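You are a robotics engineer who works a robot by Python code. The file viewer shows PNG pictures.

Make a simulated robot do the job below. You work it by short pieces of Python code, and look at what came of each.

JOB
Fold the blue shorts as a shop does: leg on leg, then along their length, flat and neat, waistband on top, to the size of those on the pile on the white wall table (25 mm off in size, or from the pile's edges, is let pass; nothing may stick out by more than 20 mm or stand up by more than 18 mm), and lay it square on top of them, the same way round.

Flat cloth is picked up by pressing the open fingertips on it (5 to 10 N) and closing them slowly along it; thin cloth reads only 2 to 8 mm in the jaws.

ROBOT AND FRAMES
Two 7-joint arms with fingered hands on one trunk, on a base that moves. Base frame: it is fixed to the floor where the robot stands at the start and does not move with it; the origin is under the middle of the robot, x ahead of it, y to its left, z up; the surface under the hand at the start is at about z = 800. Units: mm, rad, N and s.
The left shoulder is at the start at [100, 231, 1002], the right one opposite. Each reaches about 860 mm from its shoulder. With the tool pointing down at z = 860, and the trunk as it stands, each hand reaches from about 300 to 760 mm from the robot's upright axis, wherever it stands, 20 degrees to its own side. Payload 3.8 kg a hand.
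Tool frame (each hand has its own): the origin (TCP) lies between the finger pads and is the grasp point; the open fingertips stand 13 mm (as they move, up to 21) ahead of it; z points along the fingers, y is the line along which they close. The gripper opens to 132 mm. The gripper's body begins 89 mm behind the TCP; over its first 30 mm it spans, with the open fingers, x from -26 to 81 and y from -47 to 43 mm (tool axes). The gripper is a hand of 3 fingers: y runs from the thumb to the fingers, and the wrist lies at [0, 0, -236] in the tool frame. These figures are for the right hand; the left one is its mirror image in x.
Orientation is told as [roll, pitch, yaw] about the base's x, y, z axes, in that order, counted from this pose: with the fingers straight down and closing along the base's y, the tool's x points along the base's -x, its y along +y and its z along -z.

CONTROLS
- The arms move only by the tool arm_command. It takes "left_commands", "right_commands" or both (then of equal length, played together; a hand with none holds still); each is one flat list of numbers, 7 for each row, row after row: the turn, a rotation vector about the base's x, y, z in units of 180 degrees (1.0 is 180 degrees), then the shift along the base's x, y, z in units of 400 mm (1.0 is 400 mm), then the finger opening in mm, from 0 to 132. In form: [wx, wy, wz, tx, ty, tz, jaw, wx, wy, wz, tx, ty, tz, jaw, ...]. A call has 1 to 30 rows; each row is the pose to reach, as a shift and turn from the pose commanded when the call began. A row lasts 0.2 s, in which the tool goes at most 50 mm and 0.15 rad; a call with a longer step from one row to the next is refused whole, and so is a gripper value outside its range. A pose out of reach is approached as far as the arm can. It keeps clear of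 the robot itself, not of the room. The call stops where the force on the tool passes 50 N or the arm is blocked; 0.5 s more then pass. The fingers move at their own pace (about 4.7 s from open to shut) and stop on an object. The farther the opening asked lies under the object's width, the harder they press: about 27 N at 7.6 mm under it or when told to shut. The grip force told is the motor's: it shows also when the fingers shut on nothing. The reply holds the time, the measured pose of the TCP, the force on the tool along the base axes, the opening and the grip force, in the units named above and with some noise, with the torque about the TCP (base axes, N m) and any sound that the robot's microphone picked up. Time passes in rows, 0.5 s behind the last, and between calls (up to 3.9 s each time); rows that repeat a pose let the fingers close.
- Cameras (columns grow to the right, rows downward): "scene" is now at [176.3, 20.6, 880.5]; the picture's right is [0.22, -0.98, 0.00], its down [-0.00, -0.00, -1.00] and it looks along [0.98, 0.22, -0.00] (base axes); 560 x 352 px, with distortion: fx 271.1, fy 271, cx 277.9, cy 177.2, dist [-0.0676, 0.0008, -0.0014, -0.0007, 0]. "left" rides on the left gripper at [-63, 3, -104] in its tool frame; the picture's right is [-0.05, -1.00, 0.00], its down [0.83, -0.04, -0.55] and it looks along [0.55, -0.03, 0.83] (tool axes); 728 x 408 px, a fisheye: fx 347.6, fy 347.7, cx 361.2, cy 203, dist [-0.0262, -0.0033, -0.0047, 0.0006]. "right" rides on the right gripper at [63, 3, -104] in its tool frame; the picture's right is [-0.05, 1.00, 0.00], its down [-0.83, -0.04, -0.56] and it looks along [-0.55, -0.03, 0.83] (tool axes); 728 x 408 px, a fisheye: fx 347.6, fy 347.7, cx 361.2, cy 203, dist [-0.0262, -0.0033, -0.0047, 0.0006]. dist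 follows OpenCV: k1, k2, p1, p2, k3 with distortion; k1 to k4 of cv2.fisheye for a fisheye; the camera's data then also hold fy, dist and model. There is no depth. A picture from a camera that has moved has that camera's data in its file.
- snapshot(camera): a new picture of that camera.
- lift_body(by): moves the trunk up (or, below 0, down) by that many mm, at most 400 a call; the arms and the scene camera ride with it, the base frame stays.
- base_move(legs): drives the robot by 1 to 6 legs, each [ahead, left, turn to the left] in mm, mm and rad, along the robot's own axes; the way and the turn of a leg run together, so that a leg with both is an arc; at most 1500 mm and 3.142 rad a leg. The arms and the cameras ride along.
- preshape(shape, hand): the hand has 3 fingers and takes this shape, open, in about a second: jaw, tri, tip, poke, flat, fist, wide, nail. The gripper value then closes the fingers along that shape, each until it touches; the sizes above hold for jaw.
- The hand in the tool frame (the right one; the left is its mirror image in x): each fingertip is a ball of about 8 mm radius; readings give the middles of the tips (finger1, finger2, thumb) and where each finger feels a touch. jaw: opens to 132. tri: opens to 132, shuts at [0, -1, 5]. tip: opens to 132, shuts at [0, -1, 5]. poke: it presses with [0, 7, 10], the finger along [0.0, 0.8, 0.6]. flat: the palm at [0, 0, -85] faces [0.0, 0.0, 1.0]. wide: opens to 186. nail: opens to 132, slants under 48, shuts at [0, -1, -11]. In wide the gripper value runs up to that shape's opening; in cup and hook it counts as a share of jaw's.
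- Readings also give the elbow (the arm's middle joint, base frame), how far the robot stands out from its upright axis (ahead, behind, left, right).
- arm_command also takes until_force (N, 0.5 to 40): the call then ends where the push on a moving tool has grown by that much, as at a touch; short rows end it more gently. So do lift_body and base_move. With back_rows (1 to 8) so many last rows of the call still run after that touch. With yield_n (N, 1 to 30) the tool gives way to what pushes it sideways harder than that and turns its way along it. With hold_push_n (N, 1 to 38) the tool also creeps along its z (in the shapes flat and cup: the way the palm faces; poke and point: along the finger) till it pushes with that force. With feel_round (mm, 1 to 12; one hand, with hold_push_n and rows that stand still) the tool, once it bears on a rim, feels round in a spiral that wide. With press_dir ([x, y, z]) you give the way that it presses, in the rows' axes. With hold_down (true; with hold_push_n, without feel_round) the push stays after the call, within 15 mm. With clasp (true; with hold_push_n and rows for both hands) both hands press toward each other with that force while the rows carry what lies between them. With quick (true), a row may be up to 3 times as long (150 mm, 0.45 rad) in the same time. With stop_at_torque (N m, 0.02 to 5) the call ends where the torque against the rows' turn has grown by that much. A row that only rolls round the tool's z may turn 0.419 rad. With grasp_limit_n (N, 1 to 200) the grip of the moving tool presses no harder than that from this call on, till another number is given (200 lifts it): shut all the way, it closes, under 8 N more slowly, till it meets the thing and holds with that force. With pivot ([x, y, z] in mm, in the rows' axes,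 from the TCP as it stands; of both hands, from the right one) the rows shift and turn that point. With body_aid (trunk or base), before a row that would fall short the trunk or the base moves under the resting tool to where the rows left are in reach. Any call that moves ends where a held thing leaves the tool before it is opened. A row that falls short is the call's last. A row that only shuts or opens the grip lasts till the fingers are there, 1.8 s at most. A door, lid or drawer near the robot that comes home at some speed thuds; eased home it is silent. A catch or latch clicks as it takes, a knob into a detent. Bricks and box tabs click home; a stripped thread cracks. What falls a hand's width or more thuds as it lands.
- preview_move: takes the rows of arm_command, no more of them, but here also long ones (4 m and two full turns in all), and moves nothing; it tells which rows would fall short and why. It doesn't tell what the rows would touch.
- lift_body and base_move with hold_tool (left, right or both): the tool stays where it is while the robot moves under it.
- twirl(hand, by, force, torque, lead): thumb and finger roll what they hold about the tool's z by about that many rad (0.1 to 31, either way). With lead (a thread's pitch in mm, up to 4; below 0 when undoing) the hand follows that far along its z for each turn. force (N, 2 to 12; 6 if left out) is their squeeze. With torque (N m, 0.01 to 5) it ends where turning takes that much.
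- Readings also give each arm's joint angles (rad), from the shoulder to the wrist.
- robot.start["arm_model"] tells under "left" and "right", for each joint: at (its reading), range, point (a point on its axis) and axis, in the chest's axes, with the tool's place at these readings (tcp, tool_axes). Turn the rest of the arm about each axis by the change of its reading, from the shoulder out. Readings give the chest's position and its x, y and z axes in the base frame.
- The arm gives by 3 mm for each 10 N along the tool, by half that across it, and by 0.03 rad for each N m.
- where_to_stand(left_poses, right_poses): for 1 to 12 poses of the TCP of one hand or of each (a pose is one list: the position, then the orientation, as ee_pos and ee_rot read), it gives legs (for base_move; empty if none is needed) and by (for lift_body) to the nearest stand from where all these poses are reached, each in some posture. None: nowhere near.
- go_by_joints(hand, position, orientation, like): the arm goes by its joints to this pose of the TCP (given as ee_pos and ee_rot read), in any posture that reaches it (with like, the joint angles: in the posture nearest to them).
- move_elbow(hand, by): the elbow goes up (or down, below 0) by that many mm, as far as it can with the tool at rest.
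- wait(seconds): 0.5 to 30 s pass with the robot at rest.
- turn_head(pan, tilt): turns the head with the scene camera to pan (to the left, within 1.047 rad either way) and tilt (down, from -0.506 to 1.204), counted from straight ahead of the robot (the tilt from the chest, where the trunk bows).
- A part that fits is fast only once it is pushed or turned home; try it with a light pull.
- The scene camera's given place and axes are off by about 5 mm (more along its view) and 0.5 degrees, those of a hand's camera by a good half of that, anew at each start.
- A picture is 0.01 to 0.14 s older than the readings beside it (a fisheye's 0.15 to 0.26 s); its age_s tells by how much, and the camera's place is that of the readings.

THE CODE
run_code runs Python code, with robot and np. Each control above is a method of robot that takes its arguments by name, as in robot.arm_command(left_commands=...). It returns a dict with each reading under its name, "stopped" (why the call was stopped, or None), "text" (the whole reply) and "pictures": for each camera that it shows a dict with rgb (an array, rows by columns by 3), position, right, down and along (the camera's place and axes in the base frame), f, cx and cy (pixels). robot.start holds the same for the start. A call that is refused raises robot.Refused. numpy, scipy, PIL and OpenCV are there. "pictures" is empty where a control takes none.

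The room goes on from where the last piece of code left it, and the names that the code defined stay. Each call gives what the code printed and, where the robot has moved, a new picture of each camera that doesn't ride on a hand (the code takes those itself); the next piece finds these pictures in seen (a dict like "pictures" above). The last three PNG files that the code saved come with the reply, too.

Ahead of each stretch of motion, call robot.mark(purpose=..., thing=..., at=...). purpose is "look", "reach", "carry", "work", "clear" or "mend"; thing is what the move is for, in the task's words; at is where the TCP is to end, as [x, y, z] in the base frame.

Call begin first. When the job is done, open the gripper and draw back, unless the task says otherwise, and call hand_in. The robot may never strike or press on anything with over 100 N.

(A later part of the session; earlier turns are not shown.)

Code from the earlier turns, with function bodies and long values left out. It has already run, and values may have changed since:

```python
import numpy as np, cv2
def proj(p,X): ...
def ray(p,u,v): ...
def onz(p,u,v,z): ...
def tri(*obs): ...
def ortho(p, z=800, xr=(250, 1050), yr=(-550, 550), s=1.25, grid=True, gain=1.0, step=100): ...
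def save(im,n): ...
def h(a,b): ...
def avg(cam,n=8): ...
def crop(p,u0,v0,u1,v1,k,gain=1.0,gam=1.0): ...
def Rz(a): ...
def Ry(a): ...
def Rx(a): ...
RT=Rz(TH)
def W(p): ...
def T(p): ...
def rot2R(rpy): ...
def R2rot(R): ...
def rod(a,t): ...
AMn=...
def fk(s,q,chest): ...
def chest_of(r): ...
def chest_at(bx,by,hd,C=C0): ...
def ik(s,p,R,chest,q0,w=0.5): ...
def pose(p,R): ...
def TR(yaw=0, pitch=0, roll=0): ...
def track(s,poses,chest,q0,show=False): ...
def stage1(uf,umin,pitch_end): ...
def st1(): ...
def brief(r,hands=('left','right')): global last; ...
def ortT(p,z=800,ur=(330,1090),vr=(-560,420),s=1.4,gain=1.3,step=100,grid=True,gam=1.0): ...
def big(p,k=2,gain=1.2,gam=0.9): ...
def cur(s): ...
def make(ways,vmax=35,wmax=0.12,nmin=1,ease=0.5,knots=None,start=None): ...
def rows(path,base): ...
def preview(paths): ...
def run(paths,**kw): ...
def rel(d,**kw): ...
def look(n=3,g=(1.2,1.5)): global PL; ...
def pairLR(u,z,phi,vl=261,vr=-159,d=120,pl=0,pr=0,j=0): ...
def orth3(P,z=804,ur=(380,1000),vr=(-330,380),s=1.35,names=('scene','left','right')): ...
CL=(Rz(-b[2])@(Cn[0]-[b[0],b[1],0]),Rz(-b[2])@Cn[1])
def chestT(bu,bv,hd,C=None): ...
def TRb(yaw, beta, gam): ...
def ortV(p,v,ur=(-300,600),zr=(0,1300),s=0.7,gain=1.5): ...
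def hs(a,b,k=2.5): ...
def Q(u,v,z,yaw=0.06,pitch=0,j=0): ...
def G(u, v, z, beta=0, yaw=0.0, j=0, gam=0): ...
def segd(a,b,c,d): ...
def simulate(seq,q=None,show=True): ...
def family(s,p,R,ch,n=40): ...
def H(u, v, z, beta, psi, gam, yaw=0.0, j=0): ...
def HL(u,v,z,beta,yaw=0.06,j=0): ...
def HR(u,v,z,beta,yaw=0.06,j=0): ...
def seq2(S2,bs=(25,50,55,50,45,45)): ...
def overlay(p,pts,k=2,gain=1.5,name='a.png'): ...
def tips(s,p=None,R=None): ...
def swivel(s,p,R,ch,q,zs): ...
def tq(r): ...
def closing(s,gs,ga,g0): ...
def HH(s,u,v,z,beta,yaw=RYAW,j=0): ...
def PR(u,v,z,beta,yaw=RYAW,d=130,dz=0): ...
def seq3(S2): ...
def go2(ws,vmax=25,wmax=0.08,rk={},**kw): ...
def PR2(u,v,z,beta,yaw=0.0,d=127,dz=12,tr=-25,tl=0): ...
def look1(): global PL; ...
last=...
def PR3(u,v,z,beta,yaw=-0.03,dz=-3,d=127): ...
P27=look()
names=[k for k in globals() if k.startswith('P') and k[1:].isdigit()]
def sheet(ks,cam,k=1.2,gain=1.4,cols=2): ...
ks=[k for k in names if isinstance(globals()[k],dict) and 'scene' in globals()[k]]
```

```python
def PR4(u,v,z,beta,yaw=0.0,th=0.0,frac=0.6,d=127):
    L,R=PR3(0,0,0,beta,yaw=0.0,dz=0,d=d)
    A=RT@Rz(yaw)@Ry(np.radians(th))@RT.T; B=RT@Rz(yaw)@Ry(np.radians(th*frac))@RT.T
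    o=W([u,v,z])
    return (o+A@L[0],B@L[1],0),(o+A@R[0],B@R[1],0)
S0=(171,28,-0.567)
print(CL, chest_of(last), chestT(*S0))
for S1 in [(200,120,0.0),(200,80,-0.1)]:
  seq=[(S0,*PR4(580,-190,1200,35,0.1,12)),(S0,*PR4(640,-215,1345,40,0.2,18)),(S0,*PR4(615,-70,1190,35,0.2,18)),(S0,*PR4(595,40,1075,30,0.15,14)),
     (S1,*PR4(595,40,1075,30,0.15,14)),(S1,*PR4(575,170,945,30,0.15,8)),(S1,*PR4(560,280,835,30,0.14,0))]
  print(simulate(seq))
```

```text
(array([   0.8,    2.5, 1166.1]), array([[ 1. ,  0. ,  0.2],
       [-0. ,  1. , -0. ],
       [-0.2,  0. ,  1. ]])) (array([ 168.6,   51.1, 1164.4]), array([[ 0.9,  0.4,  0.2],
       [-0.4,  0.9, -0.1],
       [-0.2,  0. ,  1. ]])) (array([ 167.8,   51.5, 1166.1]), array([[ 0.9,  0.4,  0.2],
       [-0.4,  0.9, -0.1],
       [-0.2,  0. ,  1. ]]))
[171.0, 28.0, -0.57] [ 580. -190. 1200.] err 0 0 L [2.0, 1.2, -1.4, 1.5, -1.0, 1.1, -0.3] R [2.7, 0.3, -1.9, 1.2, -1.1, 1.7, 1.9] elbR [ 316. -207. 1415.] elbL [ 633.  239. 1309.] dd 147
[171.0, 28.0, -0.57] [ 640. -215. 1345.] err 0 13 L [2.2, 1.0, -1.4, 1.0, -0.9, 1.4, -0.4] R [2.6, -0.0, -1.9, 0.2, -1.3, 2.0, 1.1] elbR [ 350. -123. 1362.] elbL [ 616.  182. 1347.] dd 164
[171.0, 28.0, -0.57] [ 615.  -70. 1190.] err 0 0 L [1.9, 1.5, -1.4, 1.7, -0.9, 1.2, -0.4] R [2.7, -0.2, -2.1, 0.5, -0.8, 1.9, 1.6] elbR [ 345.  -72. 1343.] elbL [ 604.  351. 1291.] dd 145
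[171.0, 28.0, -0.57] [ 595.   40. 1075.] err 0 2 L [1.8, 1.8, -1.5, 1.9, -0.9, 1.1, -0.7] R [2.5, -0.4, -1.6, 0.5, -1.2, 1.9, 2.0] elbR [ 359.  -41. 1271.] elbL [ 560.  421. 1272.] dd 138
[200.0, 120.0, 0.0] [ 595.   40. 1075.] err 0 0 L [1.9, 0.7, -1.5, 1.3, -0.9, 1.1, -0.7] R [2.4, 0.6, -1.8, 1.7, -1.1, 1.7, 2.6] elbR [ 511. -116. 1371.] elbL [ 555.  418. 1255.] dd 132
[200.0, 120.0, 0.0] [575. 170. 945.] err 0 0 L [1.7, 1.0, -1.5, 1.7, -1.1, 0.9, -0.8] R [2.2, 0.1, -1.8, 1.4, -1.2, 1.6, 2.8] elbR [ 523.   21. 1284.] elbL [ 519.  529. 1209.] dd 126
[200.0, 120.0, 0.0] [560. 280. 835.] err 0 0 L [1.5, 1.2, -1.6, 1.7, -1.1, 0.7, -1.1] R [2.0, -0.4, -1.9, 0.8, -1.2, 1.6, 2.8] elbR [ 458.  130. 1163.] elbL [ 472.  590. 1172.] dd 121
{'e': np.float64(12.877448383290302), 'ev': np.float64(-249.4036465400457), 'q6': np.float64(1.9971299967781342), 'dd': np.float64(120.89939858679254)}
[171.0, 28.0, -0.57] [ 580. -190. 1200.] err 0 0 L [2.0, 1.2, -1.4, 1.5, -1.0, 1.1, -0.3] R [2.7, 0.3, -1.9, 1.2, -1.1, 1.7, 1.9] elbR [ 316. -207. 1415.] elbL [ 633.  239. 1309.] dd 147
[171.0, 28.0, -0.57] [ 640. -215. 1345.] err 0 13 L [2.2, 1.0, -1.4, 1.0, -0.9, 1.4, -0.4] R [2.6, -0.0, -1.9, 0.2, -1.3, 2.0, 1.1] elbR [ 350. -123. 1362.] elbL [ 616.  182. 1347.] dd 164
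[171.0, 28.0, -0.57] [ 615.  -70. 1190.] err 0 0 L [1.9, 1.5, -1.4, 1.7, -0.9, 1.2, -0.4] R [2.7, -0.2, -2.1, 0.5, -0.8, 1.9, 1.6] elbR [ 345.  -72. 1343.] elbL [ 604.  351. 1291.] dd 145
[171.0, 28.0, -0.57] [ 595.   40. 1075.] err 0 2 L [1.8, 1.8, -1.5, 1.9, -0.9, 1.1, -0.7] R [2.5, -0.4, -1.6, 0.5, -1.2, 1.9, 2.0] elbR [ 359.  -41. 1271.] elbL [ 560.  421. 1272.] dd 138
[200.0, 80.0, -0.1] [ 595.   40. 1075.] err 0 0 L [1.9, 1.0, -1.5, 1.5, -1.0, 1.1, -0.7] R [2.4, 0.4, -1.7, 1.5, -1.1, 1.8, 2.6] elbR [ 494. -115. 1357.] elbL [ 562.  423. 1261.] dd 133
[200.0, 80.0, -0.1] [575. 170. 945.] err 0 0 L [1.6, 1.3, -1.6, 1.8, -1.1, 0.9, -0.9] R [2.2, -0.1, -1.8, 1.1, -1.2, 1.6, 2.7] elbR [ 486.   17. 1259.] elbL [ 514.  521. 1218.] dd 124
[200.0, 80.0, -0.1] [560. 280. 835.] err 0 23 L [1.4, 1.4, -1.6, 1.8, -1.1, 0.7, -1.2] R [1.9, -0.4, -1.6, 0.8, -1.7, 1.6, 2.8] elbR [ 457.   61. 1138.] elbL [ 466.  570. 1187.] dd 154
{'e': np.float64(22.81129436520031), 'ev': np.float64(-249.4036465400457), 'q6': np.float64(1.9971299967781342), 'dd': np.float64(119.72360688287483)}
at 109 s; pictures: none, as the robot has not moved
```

```python
def PR4(u,v,z,beta,yaw=0.0,th=0.0,fr=0.3,fl=0.6,d=127):
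    L,R=PR3(0,0,0,beta,yaw=0.0,dz=0,d=d)
    M=lambda f:RT@Rz(yaw)@Ry(np.radians(th*f))@RT.T
    o=W([u,v,z])
    return (o+M(1)@L[0],M(fl)@L[1],0),(o+M(1)@R[0],M(fr)@R[1],0)
S1=(140,120,0.0)
seq=[(S0,*PR4(560,-195,1200,35,0.08,12)),(S0,*PR4(590,-210,1340,40,0.15,18)),(S0,*PR4(565,-70,1190,35,0.17,18)),(S0,*PR4(545,40,1075,30,0.15,14)),
     (S1,*PR4(545,40,1075,30,0.15,14)),(S1,*PR4(520,170,945,30,0.15,8)),(S1,*PR4(505,280,835,30,0.14,0))]
print(simulate(seq))
ws=[PR4(560,-195,1200,35,0.08,12),PR4(590,-210,1340,40,0.15,18)]
pa=make({'left':[w[0] for w in ws],'right':[w[1] for w in ws]},vmax=25,wmax=0.08); preview(pa)
```

```text
[171.0, 28.0, -0.57] [ 560. -195. 1200.] err 0 0 L [2.1, 1.2, -1.4, 1.6, -1.0, 1.1, -0.3] R [2.7, 0.4, -1.9, 1.4, -1.1, 1.7, 2.0] elbR [ 296. -224. 1433.] elbL [ 632.  236. 1312.] dd 159
[171.0, 28.0, -0.57] [ 590. -210. 1340.] err 0 0 L [2.2, 1.1, -1.4, 1.2, -0.9, 1.3, -0.3] R [2.8, 0.2, -1.9, 0.7, -1.2, 1.9, 1.5] elbR [ 305. -170. 1427.] elbL [ 616.  208. 1348.] dd 162
[171.0, 28.0, -0.57] [ 565.  -70. 1190.] err 0 0 L [2.0, 1.6, -1.4, 1.9, -0.9, 1.1, -0.3] R [2.8, 0.1, -1.8, 1.1, -1.0, 1.7, 2.0] elbR [ 317. -132. 1409.] elbL [ 595.  364. 1295.] dd 163
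[171.0, 28.0, -0.57] [ 545.   40. 1075.] err 0 0 L [1.8, 1.9, -1.5, 2.1, -1.0, 1.0, -0.6] R [2.7, -0.2, -1.7, 1.0, -0.9, 1.6, 2.2] elbR [ 337.  -66. 1351.] elbL [ 540.  439. 1275.] dd 153
[140.0, 120.0, 0.0] [ 545.   40. 1075.] err 0 0 L [1.9, 0.7, -1.5, 1.3, -0.9, 1.1, -0.7] R [2.6, 0.5, -2.1, 1.7, -0.9, 1.4, 2.5] elbR [ 404.  -76. 1425.] elbL [ 497.  411. 1253.] dd 142
[140.0, 120.0, 0.0] [520. 170. 945.] err 0 0 L [1.7, 1.0, -1.5, 1.6, -1.1, 0.9, -0.8] R [2.4, 0.1, -2.1, 1.4, -0.9, 1.3, 2.7] elbR [ 423.   55. 1329.] elbL [ 461.  526. 1207.] dd 133
[140.0, 120.0, 0.0] [505. 280. 835.] err 0 0 L [1.5, 1.2, -1.6, 1.7, -1.1, 0.8, -1.1] R [2.1, -0.4, -2.0, 0.7, -1.2, 1.6, 2.7] elbR [ 395.  133. 1165.] elbL [ 414.  588. 1170.] dd 120
{'e': np.float64(0.0053908806941338665), 'ev': np.float64(-252.00600129438757), 'q6': np.float64(1.9301820148199322), 'dd': np.float64(119.76708773101247)}
15 rows; every row is in reach
left fingertips at the last pose, as now bent (base frame): [[739.0, -93.0, 1288.0], [715.0, -96.0, 1292.0], [729.0, -106.0, 1304.0]]
right fingertips at the last pose, as now bent (base frame): [[599.0, -135.0, 1332.0], [621.0, -126.0, 1331.0], [615.0, -139.0, 1343.0]]
at 109 s; pictures: scene
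```

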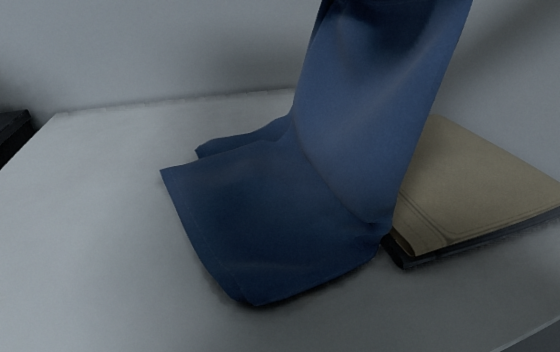

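```python
robot.mark(purpose='mend',thing='blue shorts',at=[float(x) for x in W([590,-210,1340])])
r=go2([PR4(550,-200,1170,33,0.05,18)],vmax=20)
P28=look1()
```

```text
t 111.1 stopped None
  left T [ 670.1 -193.9 1130.5] z_ax [-0.15, -0.54, -0.83] y_ax [0.07, 0.83, -0.55] F [-1.5 -0.4 -0.6] gap 7.6 grip 20.8 elb [ 638.9  224.3 1295.1]
     q [2.0, 1.14, -1.44, 1.58, -0.97, 1.1, -0.3] tips [[-11.4, 11.6, 4.7], [12.0, 10.1, 4.1], [0.1, -7.4, 1.8]]
  right T [ 549.7 -200.6 1168.9] z_ax [0.03, -0.54, -0.84] y_ax [-0.21, 0.82, -0.53] F [ 1.9  0.2 -2.7] gap 5.6 grip 21.7 elb [ 299.9 -238.2 1426.1]
     q [2.66, 0.42, -1.88, 1.43, -1.05, 1.64, 2.05] tips [[12.4, 9.5, 4.4], [-12.0, 8.0, 4.6], [0.1, -8.2, 1.9]]
  base T [170.8  28.3] -0.567 chest [ 172.8   29.8 1165.4] pitch 0.221 out [600.0, 280.0, 490.0, 300.0] trunk [-461.0, 21.0]
   ["left joints allow a turn about the tool's z of: [2.793, -4.014]", "right joints allow a turn about the tool's z of: [1.222, -5.061]"]
at 112 s; pictures: scene, a.png, b.png, c.png
```

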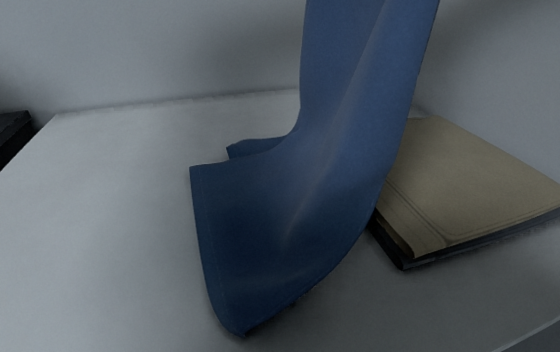

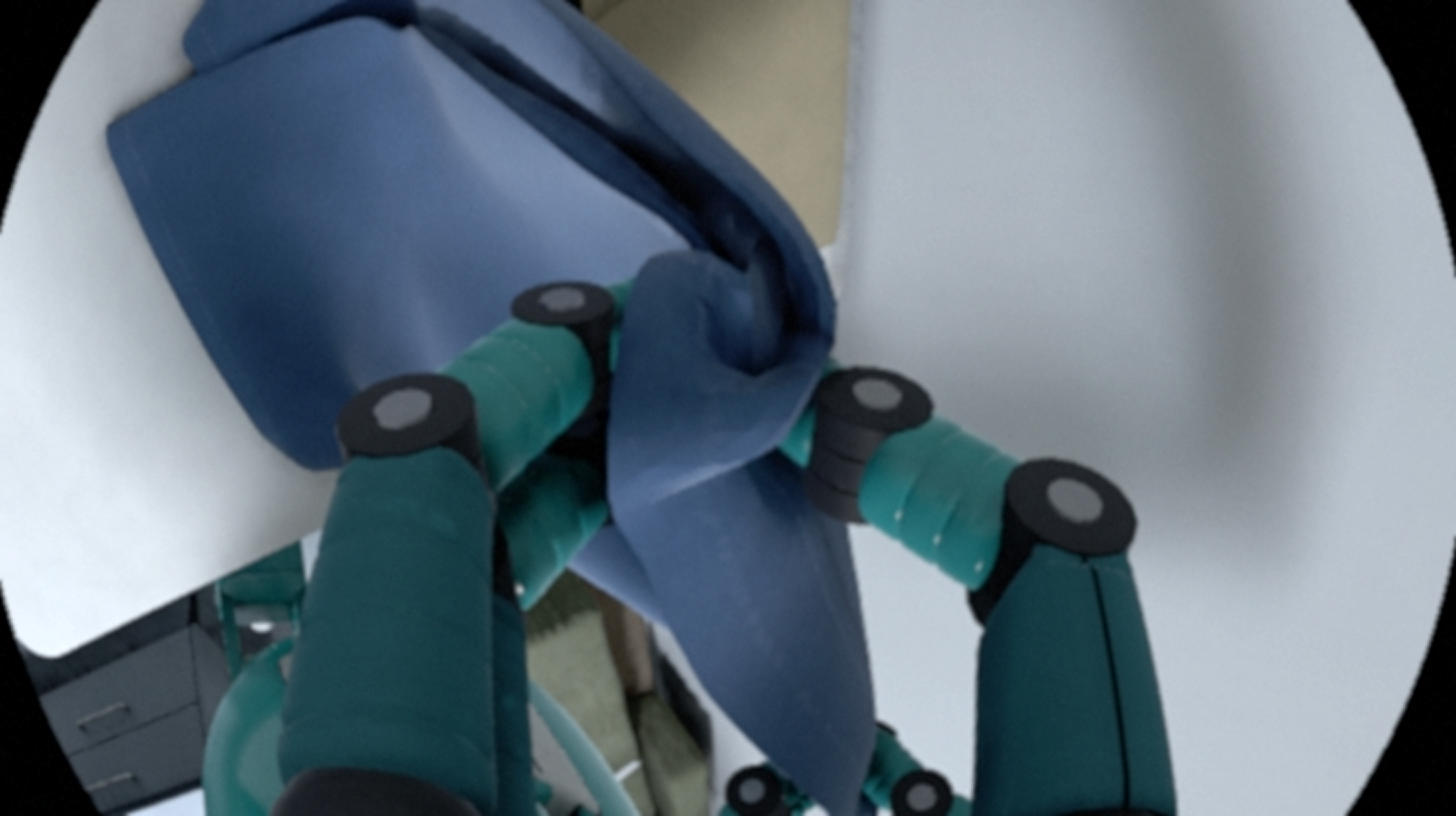

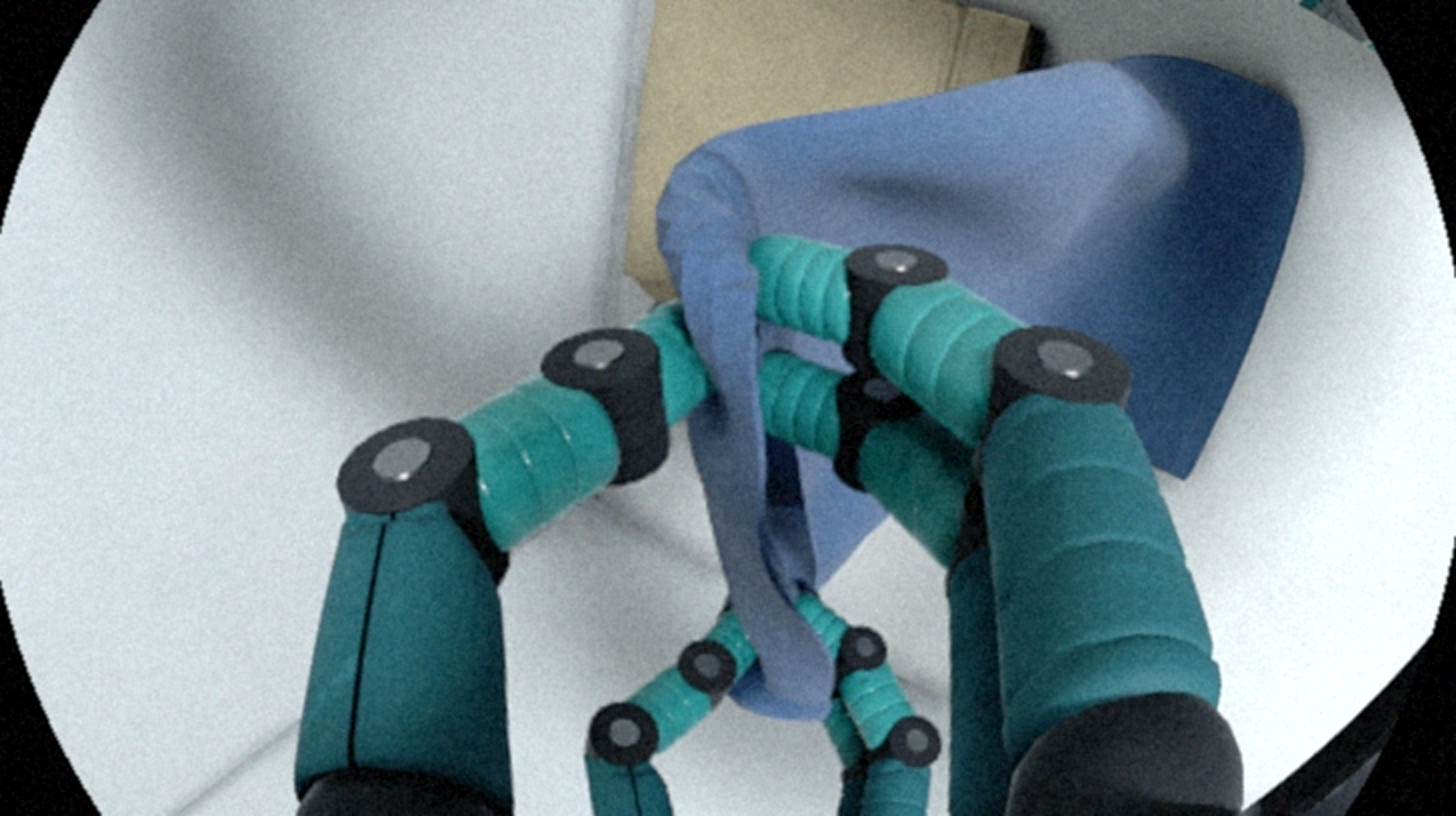

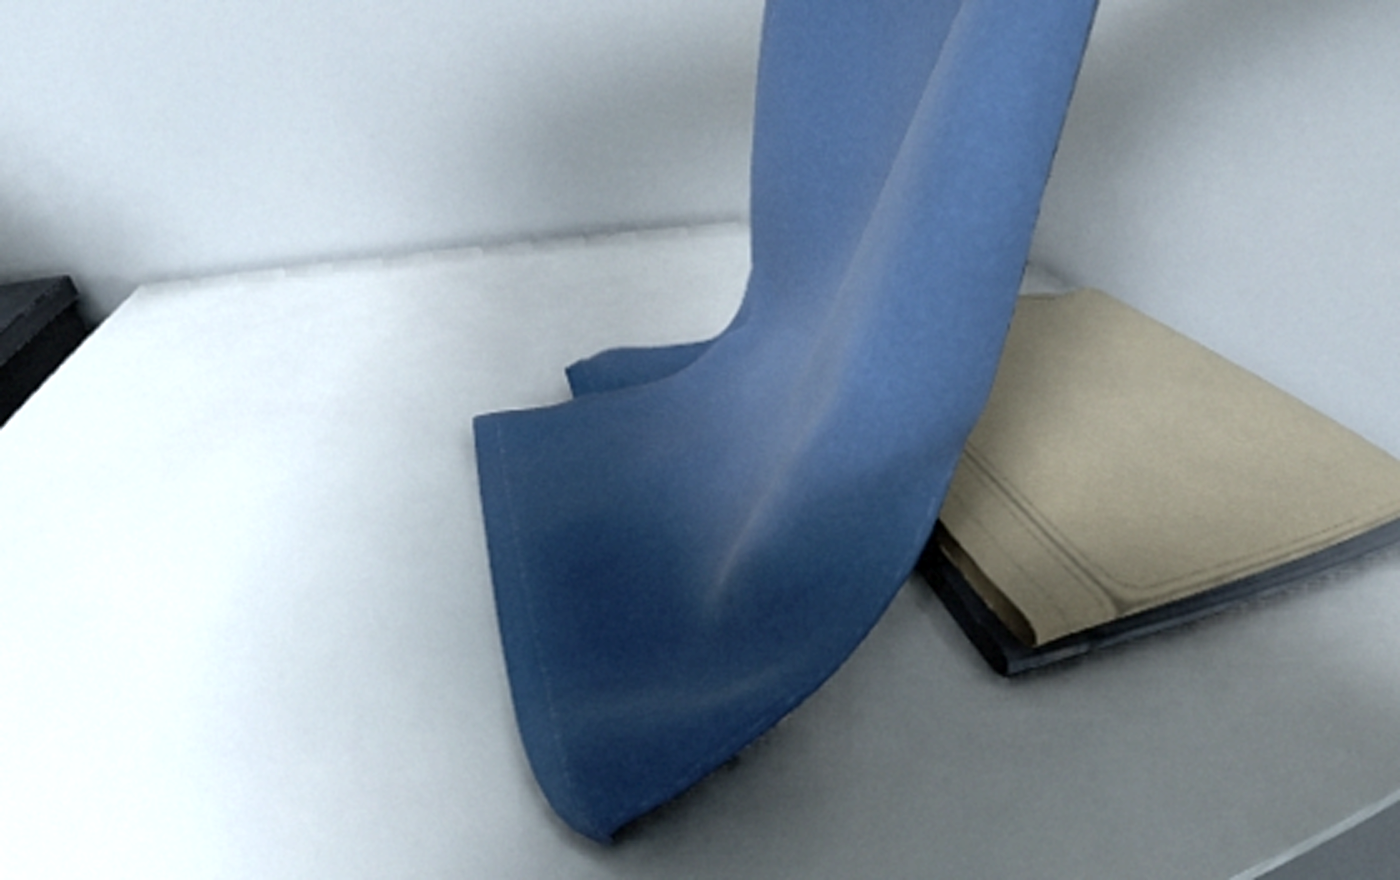

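```python
r=go2([PR4(590,-210,1342,40,0.12,18)],vmax=20)
P29=look1()
```

```text
t 114.6 stopped None
  left T [ 710.3 -195.8 1303.3] z_ax [-0.09, -0.65, -0.76] y_ax [-0.0, 0.76, -0.65] F [-2.1 -0.4 -1.4] gap 7.6 grip 21.3 elb [ 616.5  197.8 1347. ]
     q [2.21, 1.06, -1.34, 1.15, -0.88, 1.36, -0.34] tips [[-11.4, 11.6, 4.7], [12.0, 10.1, 4.1], [0.1, -7.4, 1.8]]
  right T [ 590.5 -209.3 1342.3] z_ax [0.07, -0.63, -0.77] y_ax [-0.26, 0.73, -0.63] F [ 2.4  0.4 -2.4] gap 5.6 grip 20.8 elb [ 313.  -162.4 1418. ]
     q [2.74, 0.2, -1.88, 0.65, -1.18, 1.98, 1.45] tips [[12.4, 9.5, 4.4], [-12.0, 8.0, 4.6], [0.0, -7.8, 2.2]]
  base T [170.8  28.3] -0.567 chest [ 173.5   29.3 1165. ] pitch 0.224 out [620.0, 280.0, 450.0, 310.0] trunk [-461.0, 21.0]
   ["left joints allow a turn about the tool's z of: [2.793, -3.84]", "right joints allow a turn about the tool's z of: [1.571, -4.363]"]
at 116 s; pictures: scene, a.png, b.png, c.png
```

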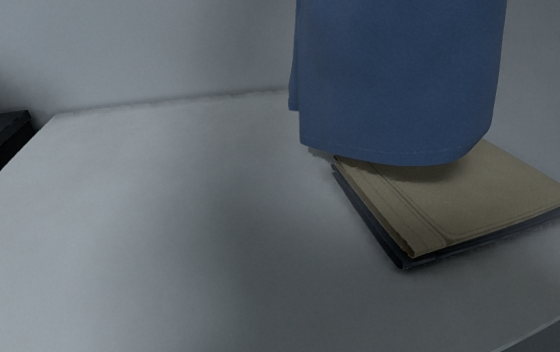

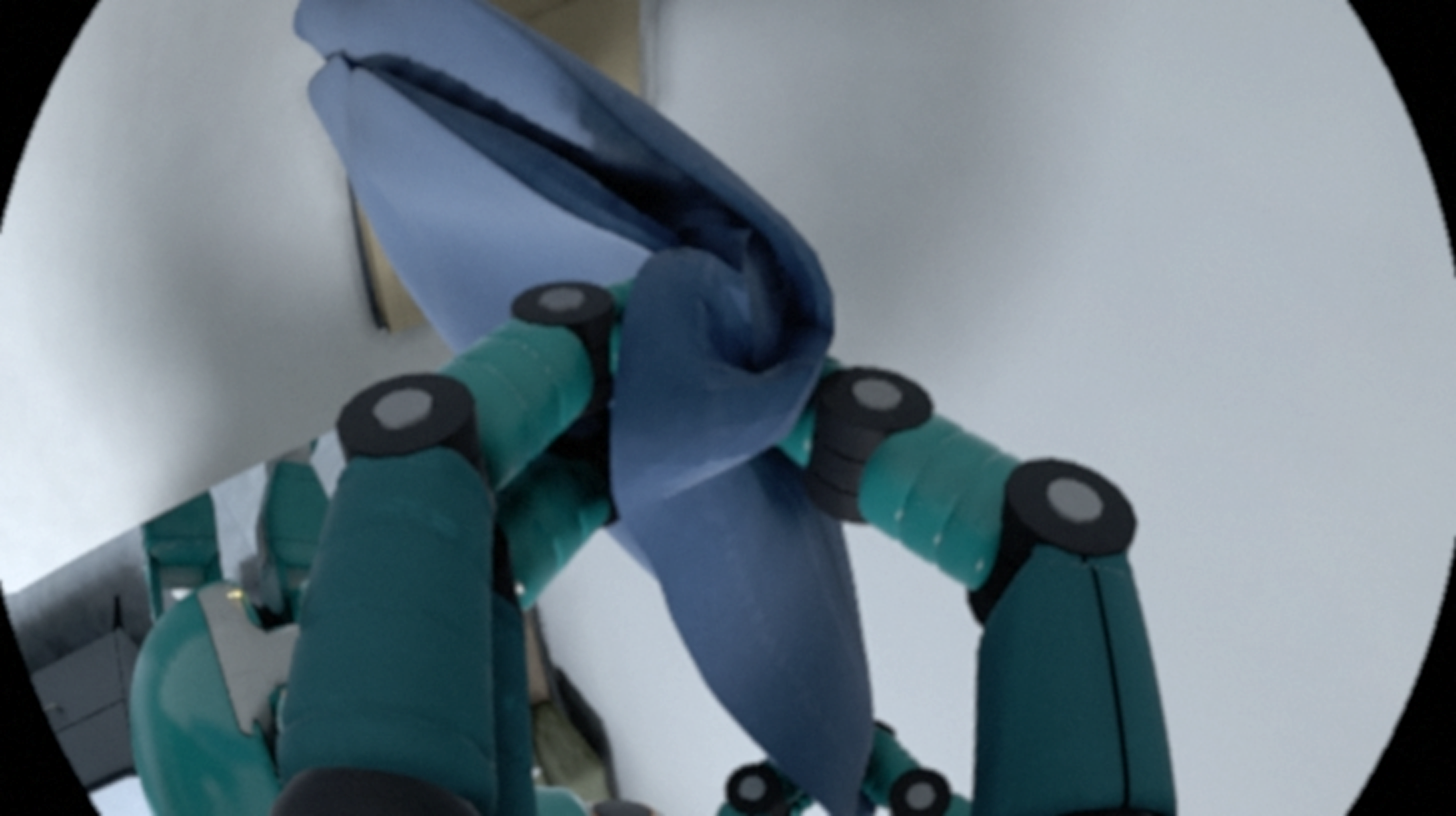

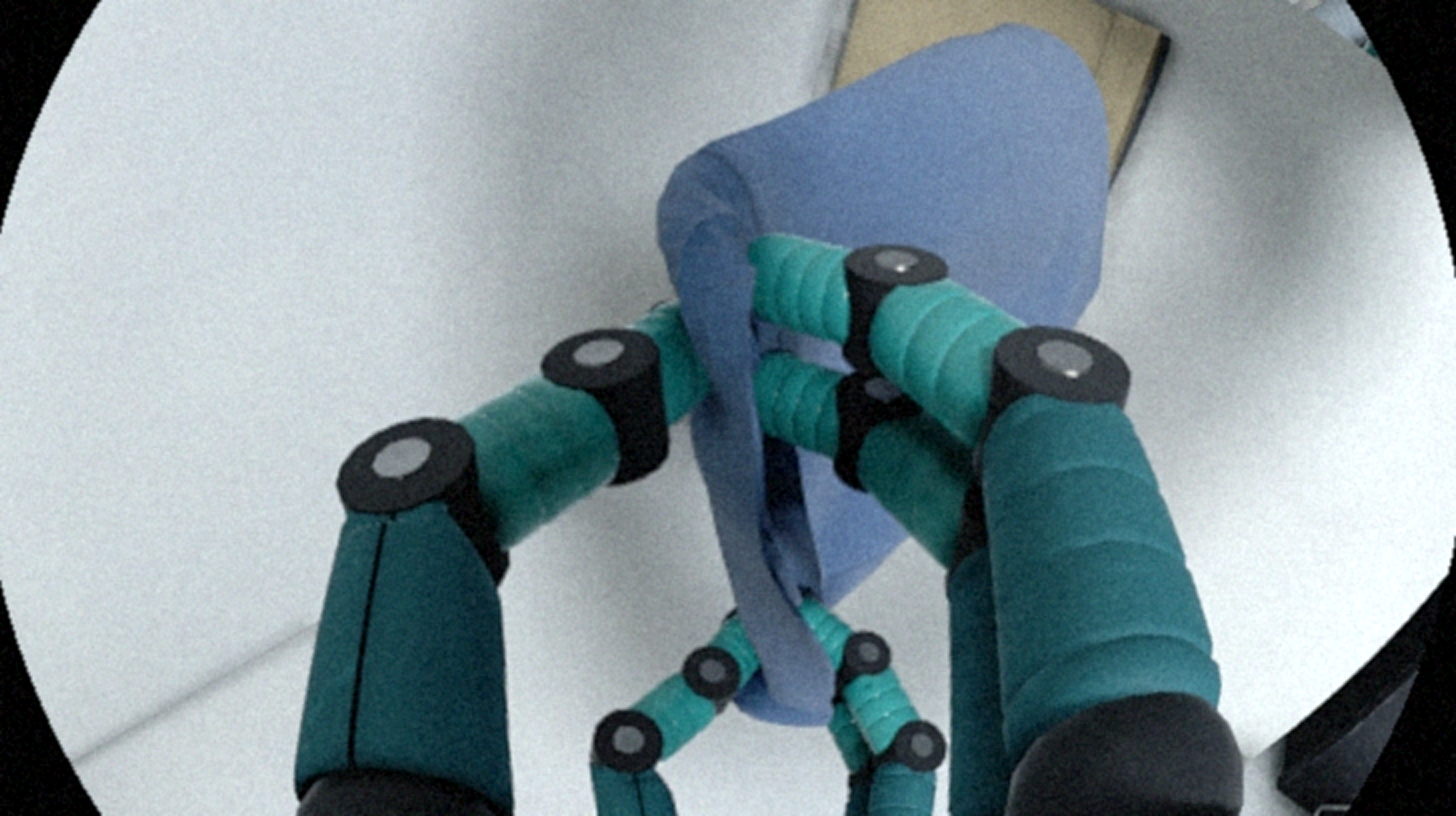

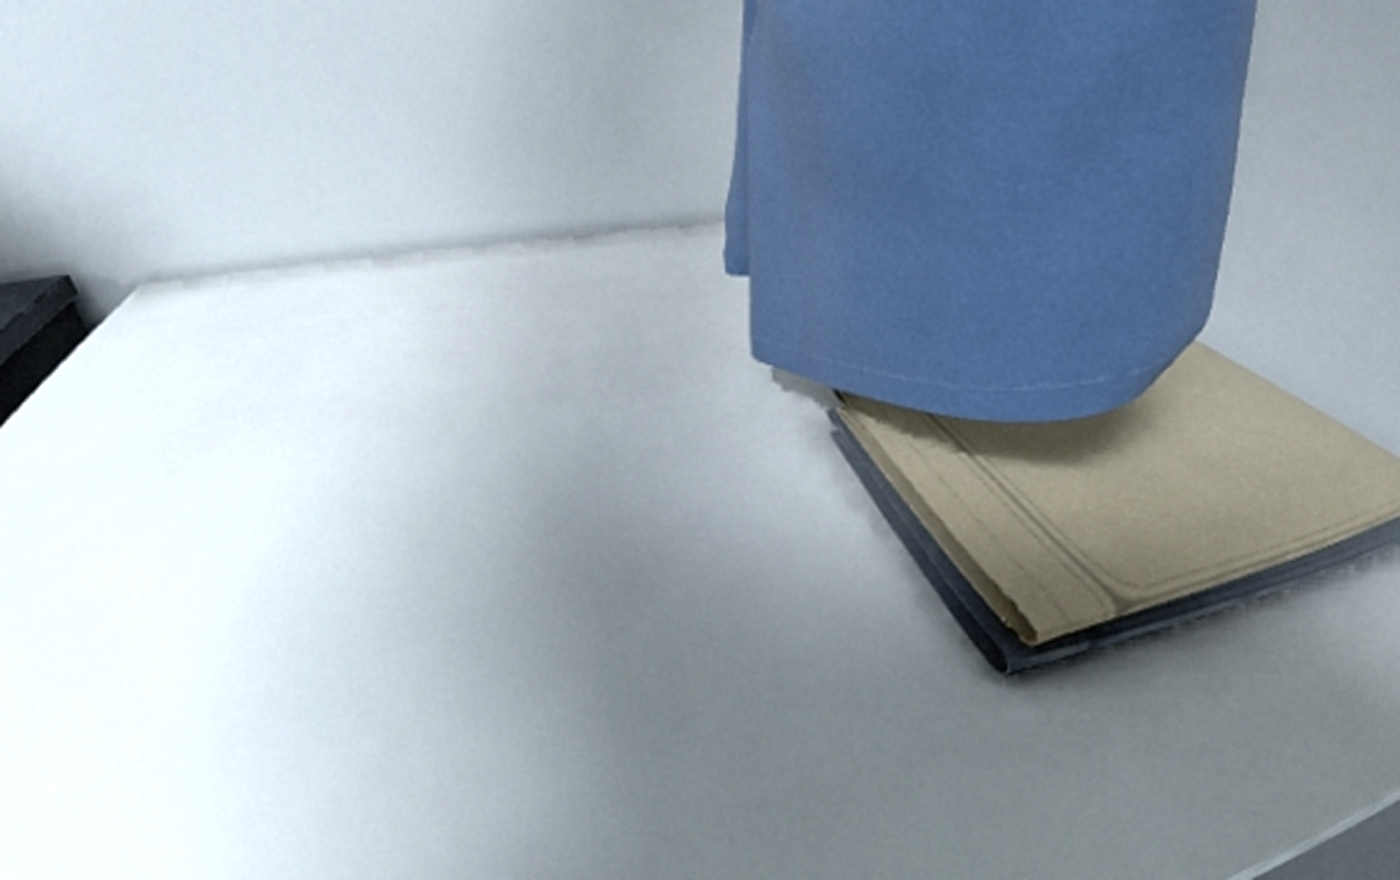

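```python
P30=look(3)
X,e=tri((P29['left'],*h(310,90)),(P29['scene'],*hs(755,357))); print(T(X),e)
X,e=tri((P29['left'],*h(297,25)),(P29['scene'],*hs(727,273))); print(T(X),e)
```

```text
[ 696.  -192.2  830.4] [array([-4.5, -0. ]), array([ 4.8, -0.7])]
[ 750.7 -187.1  863.9] [array([-2.7,  0. ]), array([ 2.5, -0.3])]
at 119 s; pictures: a.png, b.png, c.png
```

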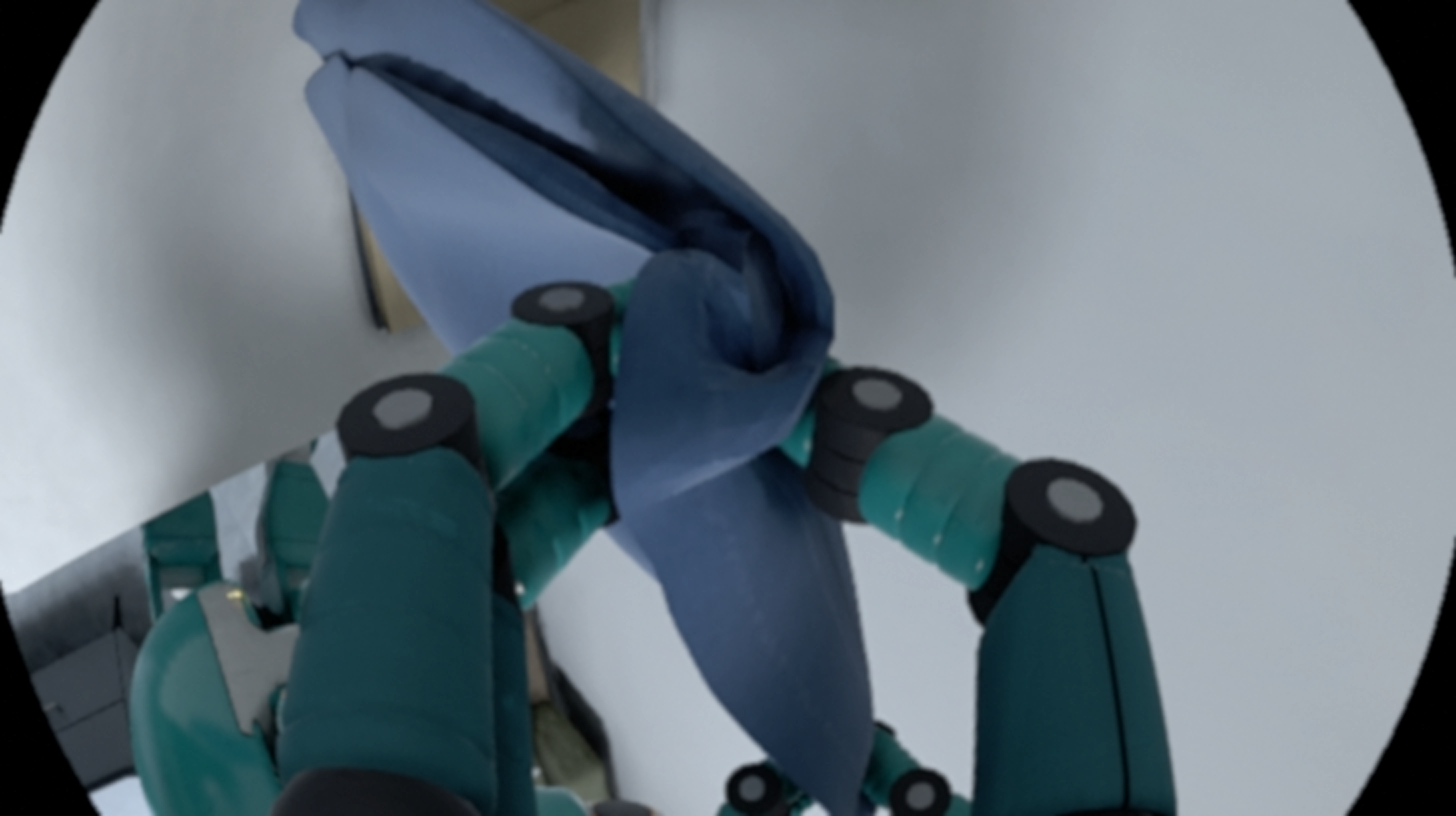

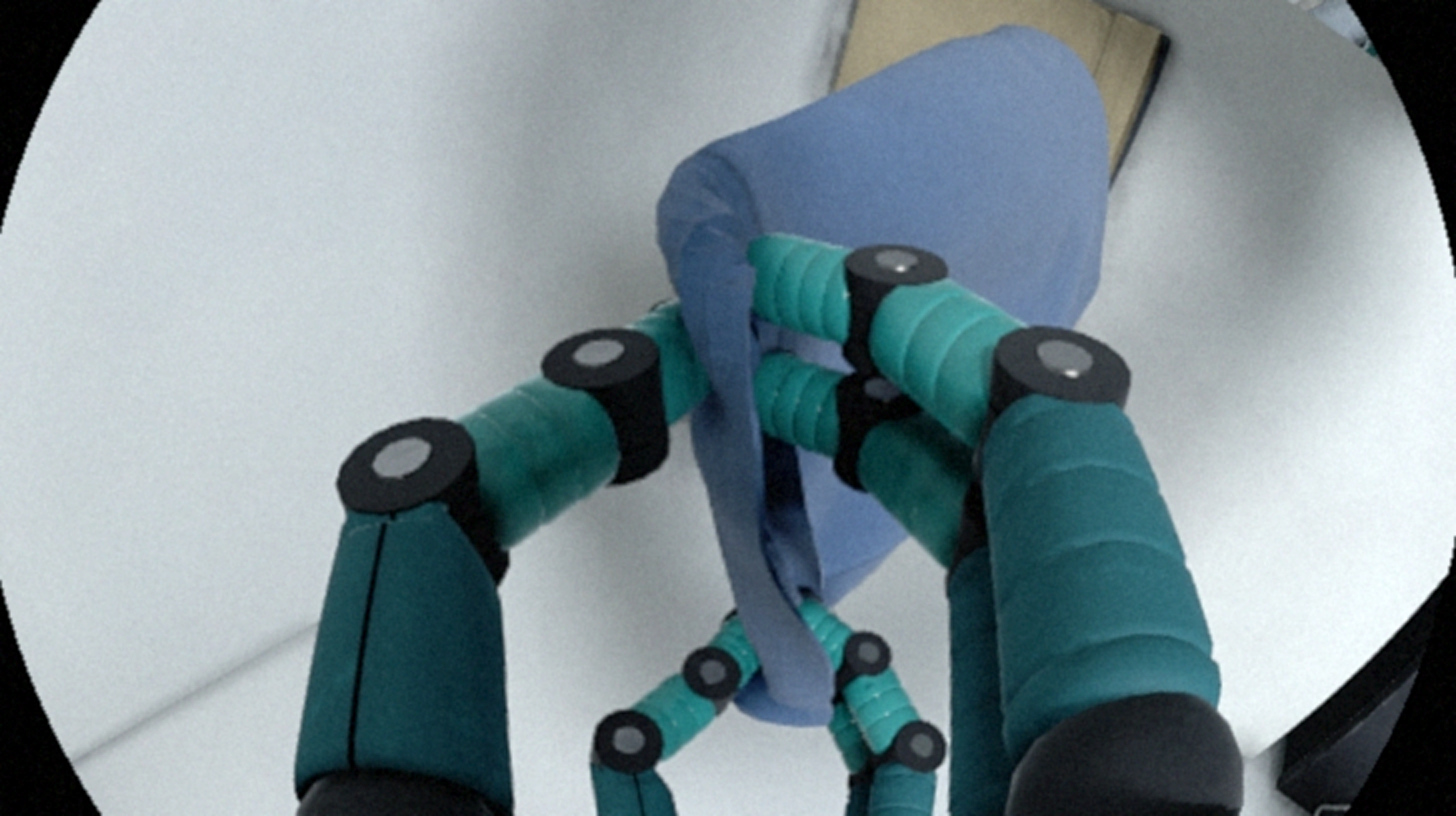

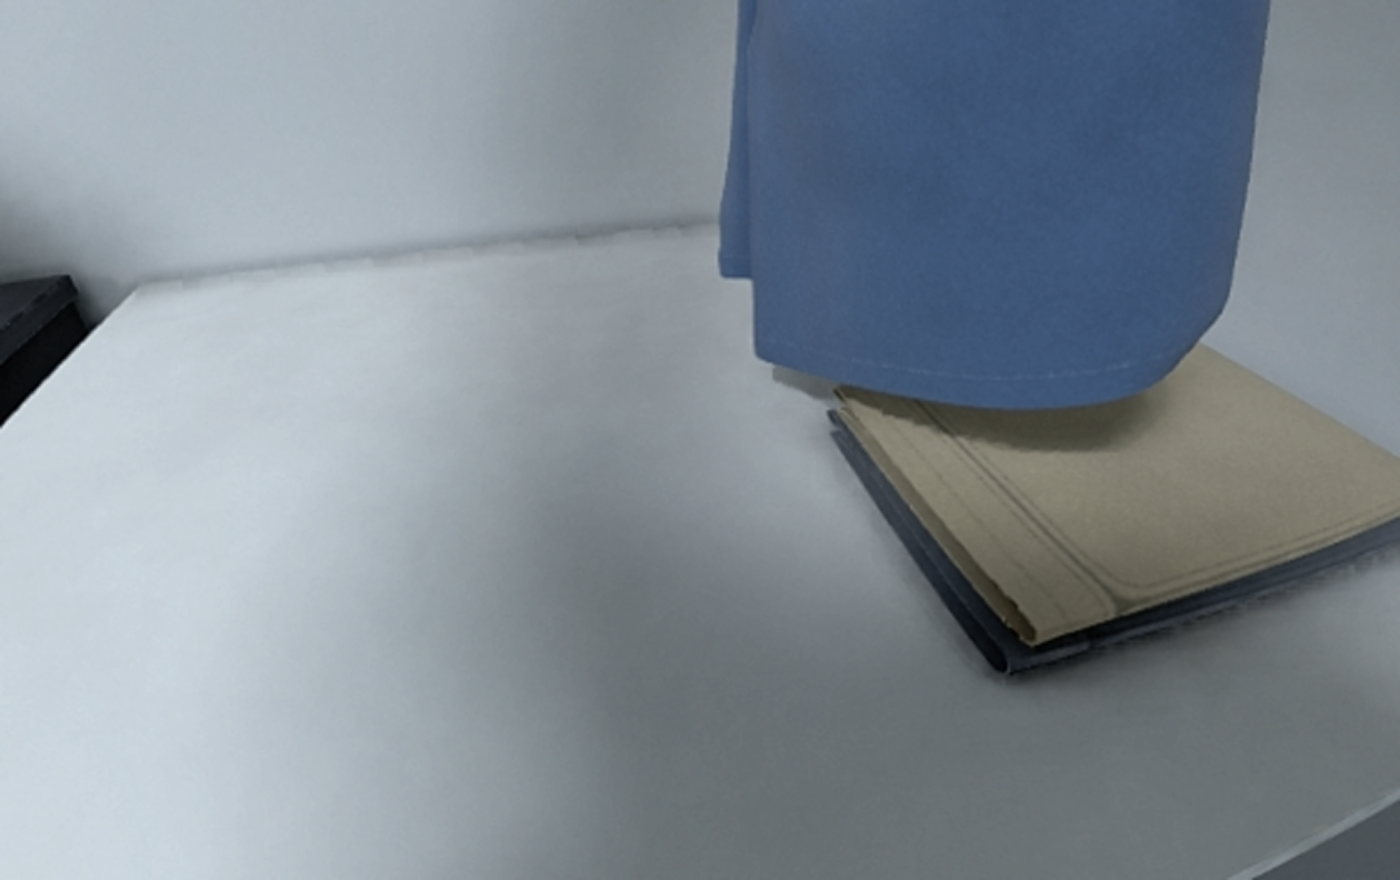

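```python
S1=(140,120,0.0)
def LAY(t,beta):
    a=np.array([590,-210,1342,0.12,18]); b=np.array([510,280,835,-0.13,0]); x=a+(b-a)*t
    return PR4(x[0],x[1],x[2],beta,x[3],x[4])
seq=[(S0,*LAY(0.25,36)),(S0,*LAY(0.5,32)),(S1,*LAY(0.5,32)),(S1,*LAY(0.75,32)),(S1,*LAY(1,35))]
print(simulate(seq)); print(AMn['right']['rng'], AMn['left']['rng'])
S1=(140,135,0.1)
seq=[(S0,*LAY(0.25,36)),(S0,*LAY(0.5,32)),(S1,*LAY(0.5,32)),(S1,*LAY(0.75,32)),(S1,*LAY(1,35))]
print(simulate(seq))
```

```text
[171.0, 28.0, -0.57] [ 570.   -87.5 1215.3] err 0 0 L [2.0, 1.5, -1.4, 1.7, -0.9, 1.2, -0.4] R [2.7, 0.1, -1.8, 1.0, -1.0, 1.8, 2.0] elbR [ 321. -132. 1405.] elbL [ 611.  328. 1303.] dd 157
[171.0, 28.0, -0.57] [ 550.    35.  1088.5] err 0 0 L [1.8, 1.8, -1.5, 2.0, -0.9, 1.1, -0.7] R [2.7, -0.2, -1.7, 0.9, -0.9, 1.7, 2.3] elbR [ 340.  -56. 1337.] elbL [ 558.  421. 1276.] dd 139
[140.0, 120.0, 0.0] [ 550.    35.  1088.5] err 0 0 L [2.0, 0.6, -1.4, 1.1, -0.9, 1.2, -0.9] R [2.6, 0.5, -2.1, 1.7, -0.9, 1.5, 2.6] elbR [ 409.  -75. 1419.] elbL [ 500.  379. 1254.] dd 119
[140.0, 120.0, 0.0] [530.  157.5 961.8] err 0 0 L [1.7, 0.9, -1.5, 1.5, -1.0, 1.0, -1.1] R [2.4, 0.1, -2.1, 1.3, -0.9, 1.5, 2.8] elbR [ 432.   47. 1322.] elbL [ 481.  489. 1202.] dd 106
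[140.0, 120.0, 0.0] [510. 280. 835.] err 0 12 L [1.4, 1.1, -1.5, 1.5, -1.0, 0.9, -1.5] R [1.8, -0.4, -1.6, 0.6, -1.6, 1.8, 2.9] elbR [ 399.  121. 1118.] elbL [ 435.  562. 1139.] dd 104
{'e': np.float64(12.20461206198641), 'ev': np.float64(-161.667453166443), 'q6': np.float64(1.9431110648637613), 'dd': np.float64(91.75765494656096)}
[[-1.2  3. ]
 [-0.4  2.6]
 [-2.6  2.6]
 [ 0.   2.5]
 [-2.9  2.9]
 [-2.   2. ]
 [-3.   3. ]] [[-1.2  3. ]
 [-0.4  2.6]
 [-2.6  2.6]
 [ 0.   2.5]
 [-2.9  2.9]
 [-2.   2. ]
 [-3.   3. ]]
[171.0, 28.0, -0.57] [ 570.   -87.5 1215.3] err 0 0 L [2.0, 1.5, -1.4, 1.7, -0.9, 1.2, -0.4] R [2.7, 0.1, -1.8, 1.0, -1.0, 1.8, 2.0] elbR [ 321. -132. 1405.] elbL [ 611.  328. 1303.] dd 157
[171.0, 28.0, -0.57] [ 550.    35.  1088.5] err 0 0 L [1.8, 1.8, -1.5, 2.0, -0.9, 1.1, -0.7] R [2.7, -0.2, -1.7, 0.9, -0.9, 1.7, 2.3] elbR [ 340.  -56. 1337.] elbL [ 558.  421. 1276.] dd 139
[140.0, 135.0, 0.1] [ 550.    35.  1088.5] err 0 0 L [2.0, 0.4, -1.4, 0.9, -0.9, 1.3, -1.0] R [2.6, 0.7, -2.2, 1.8, -0.9, 1.5, 2.7] elbR [ 423.  -76. 1430.] elbL [ 478.  357. 1247.] dd 108
[140.0, 135.0, 0.1] [530.  157.5 961.8] err 0 0 L [1.8, 0.7, -1.5, 1.3, -1.0, 1.1, -1.1] R [2.4, 0.2, -2.1, 1.5, -0.9, 1.4, 2.9] elbR [ 453.   53. 1341.] elbL [ 468.  479. 1195.] dd 100
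[140.0, 135.0, 0.1] [510. 280. 835.] err 0 0 L [1.5, 0.9, -1.5, 1.4, -1.0, 1.0, -1.5] R [2.0, -0.4, -2.2, 0.6, -0.9, 1.6, 2.8] elbR [ 401.  166. 1152.] elbL [ 426.  557. 1128.] dd 81
{'e': np.float64(0.002383997735959098), 'ev': np.float64(-161.667453166443), 'q6': np.float64(1.9431110648637613), 'dd': np.float64(81.43778740235341)}
at 119 s; pictures: none, as the robot has not moved
```

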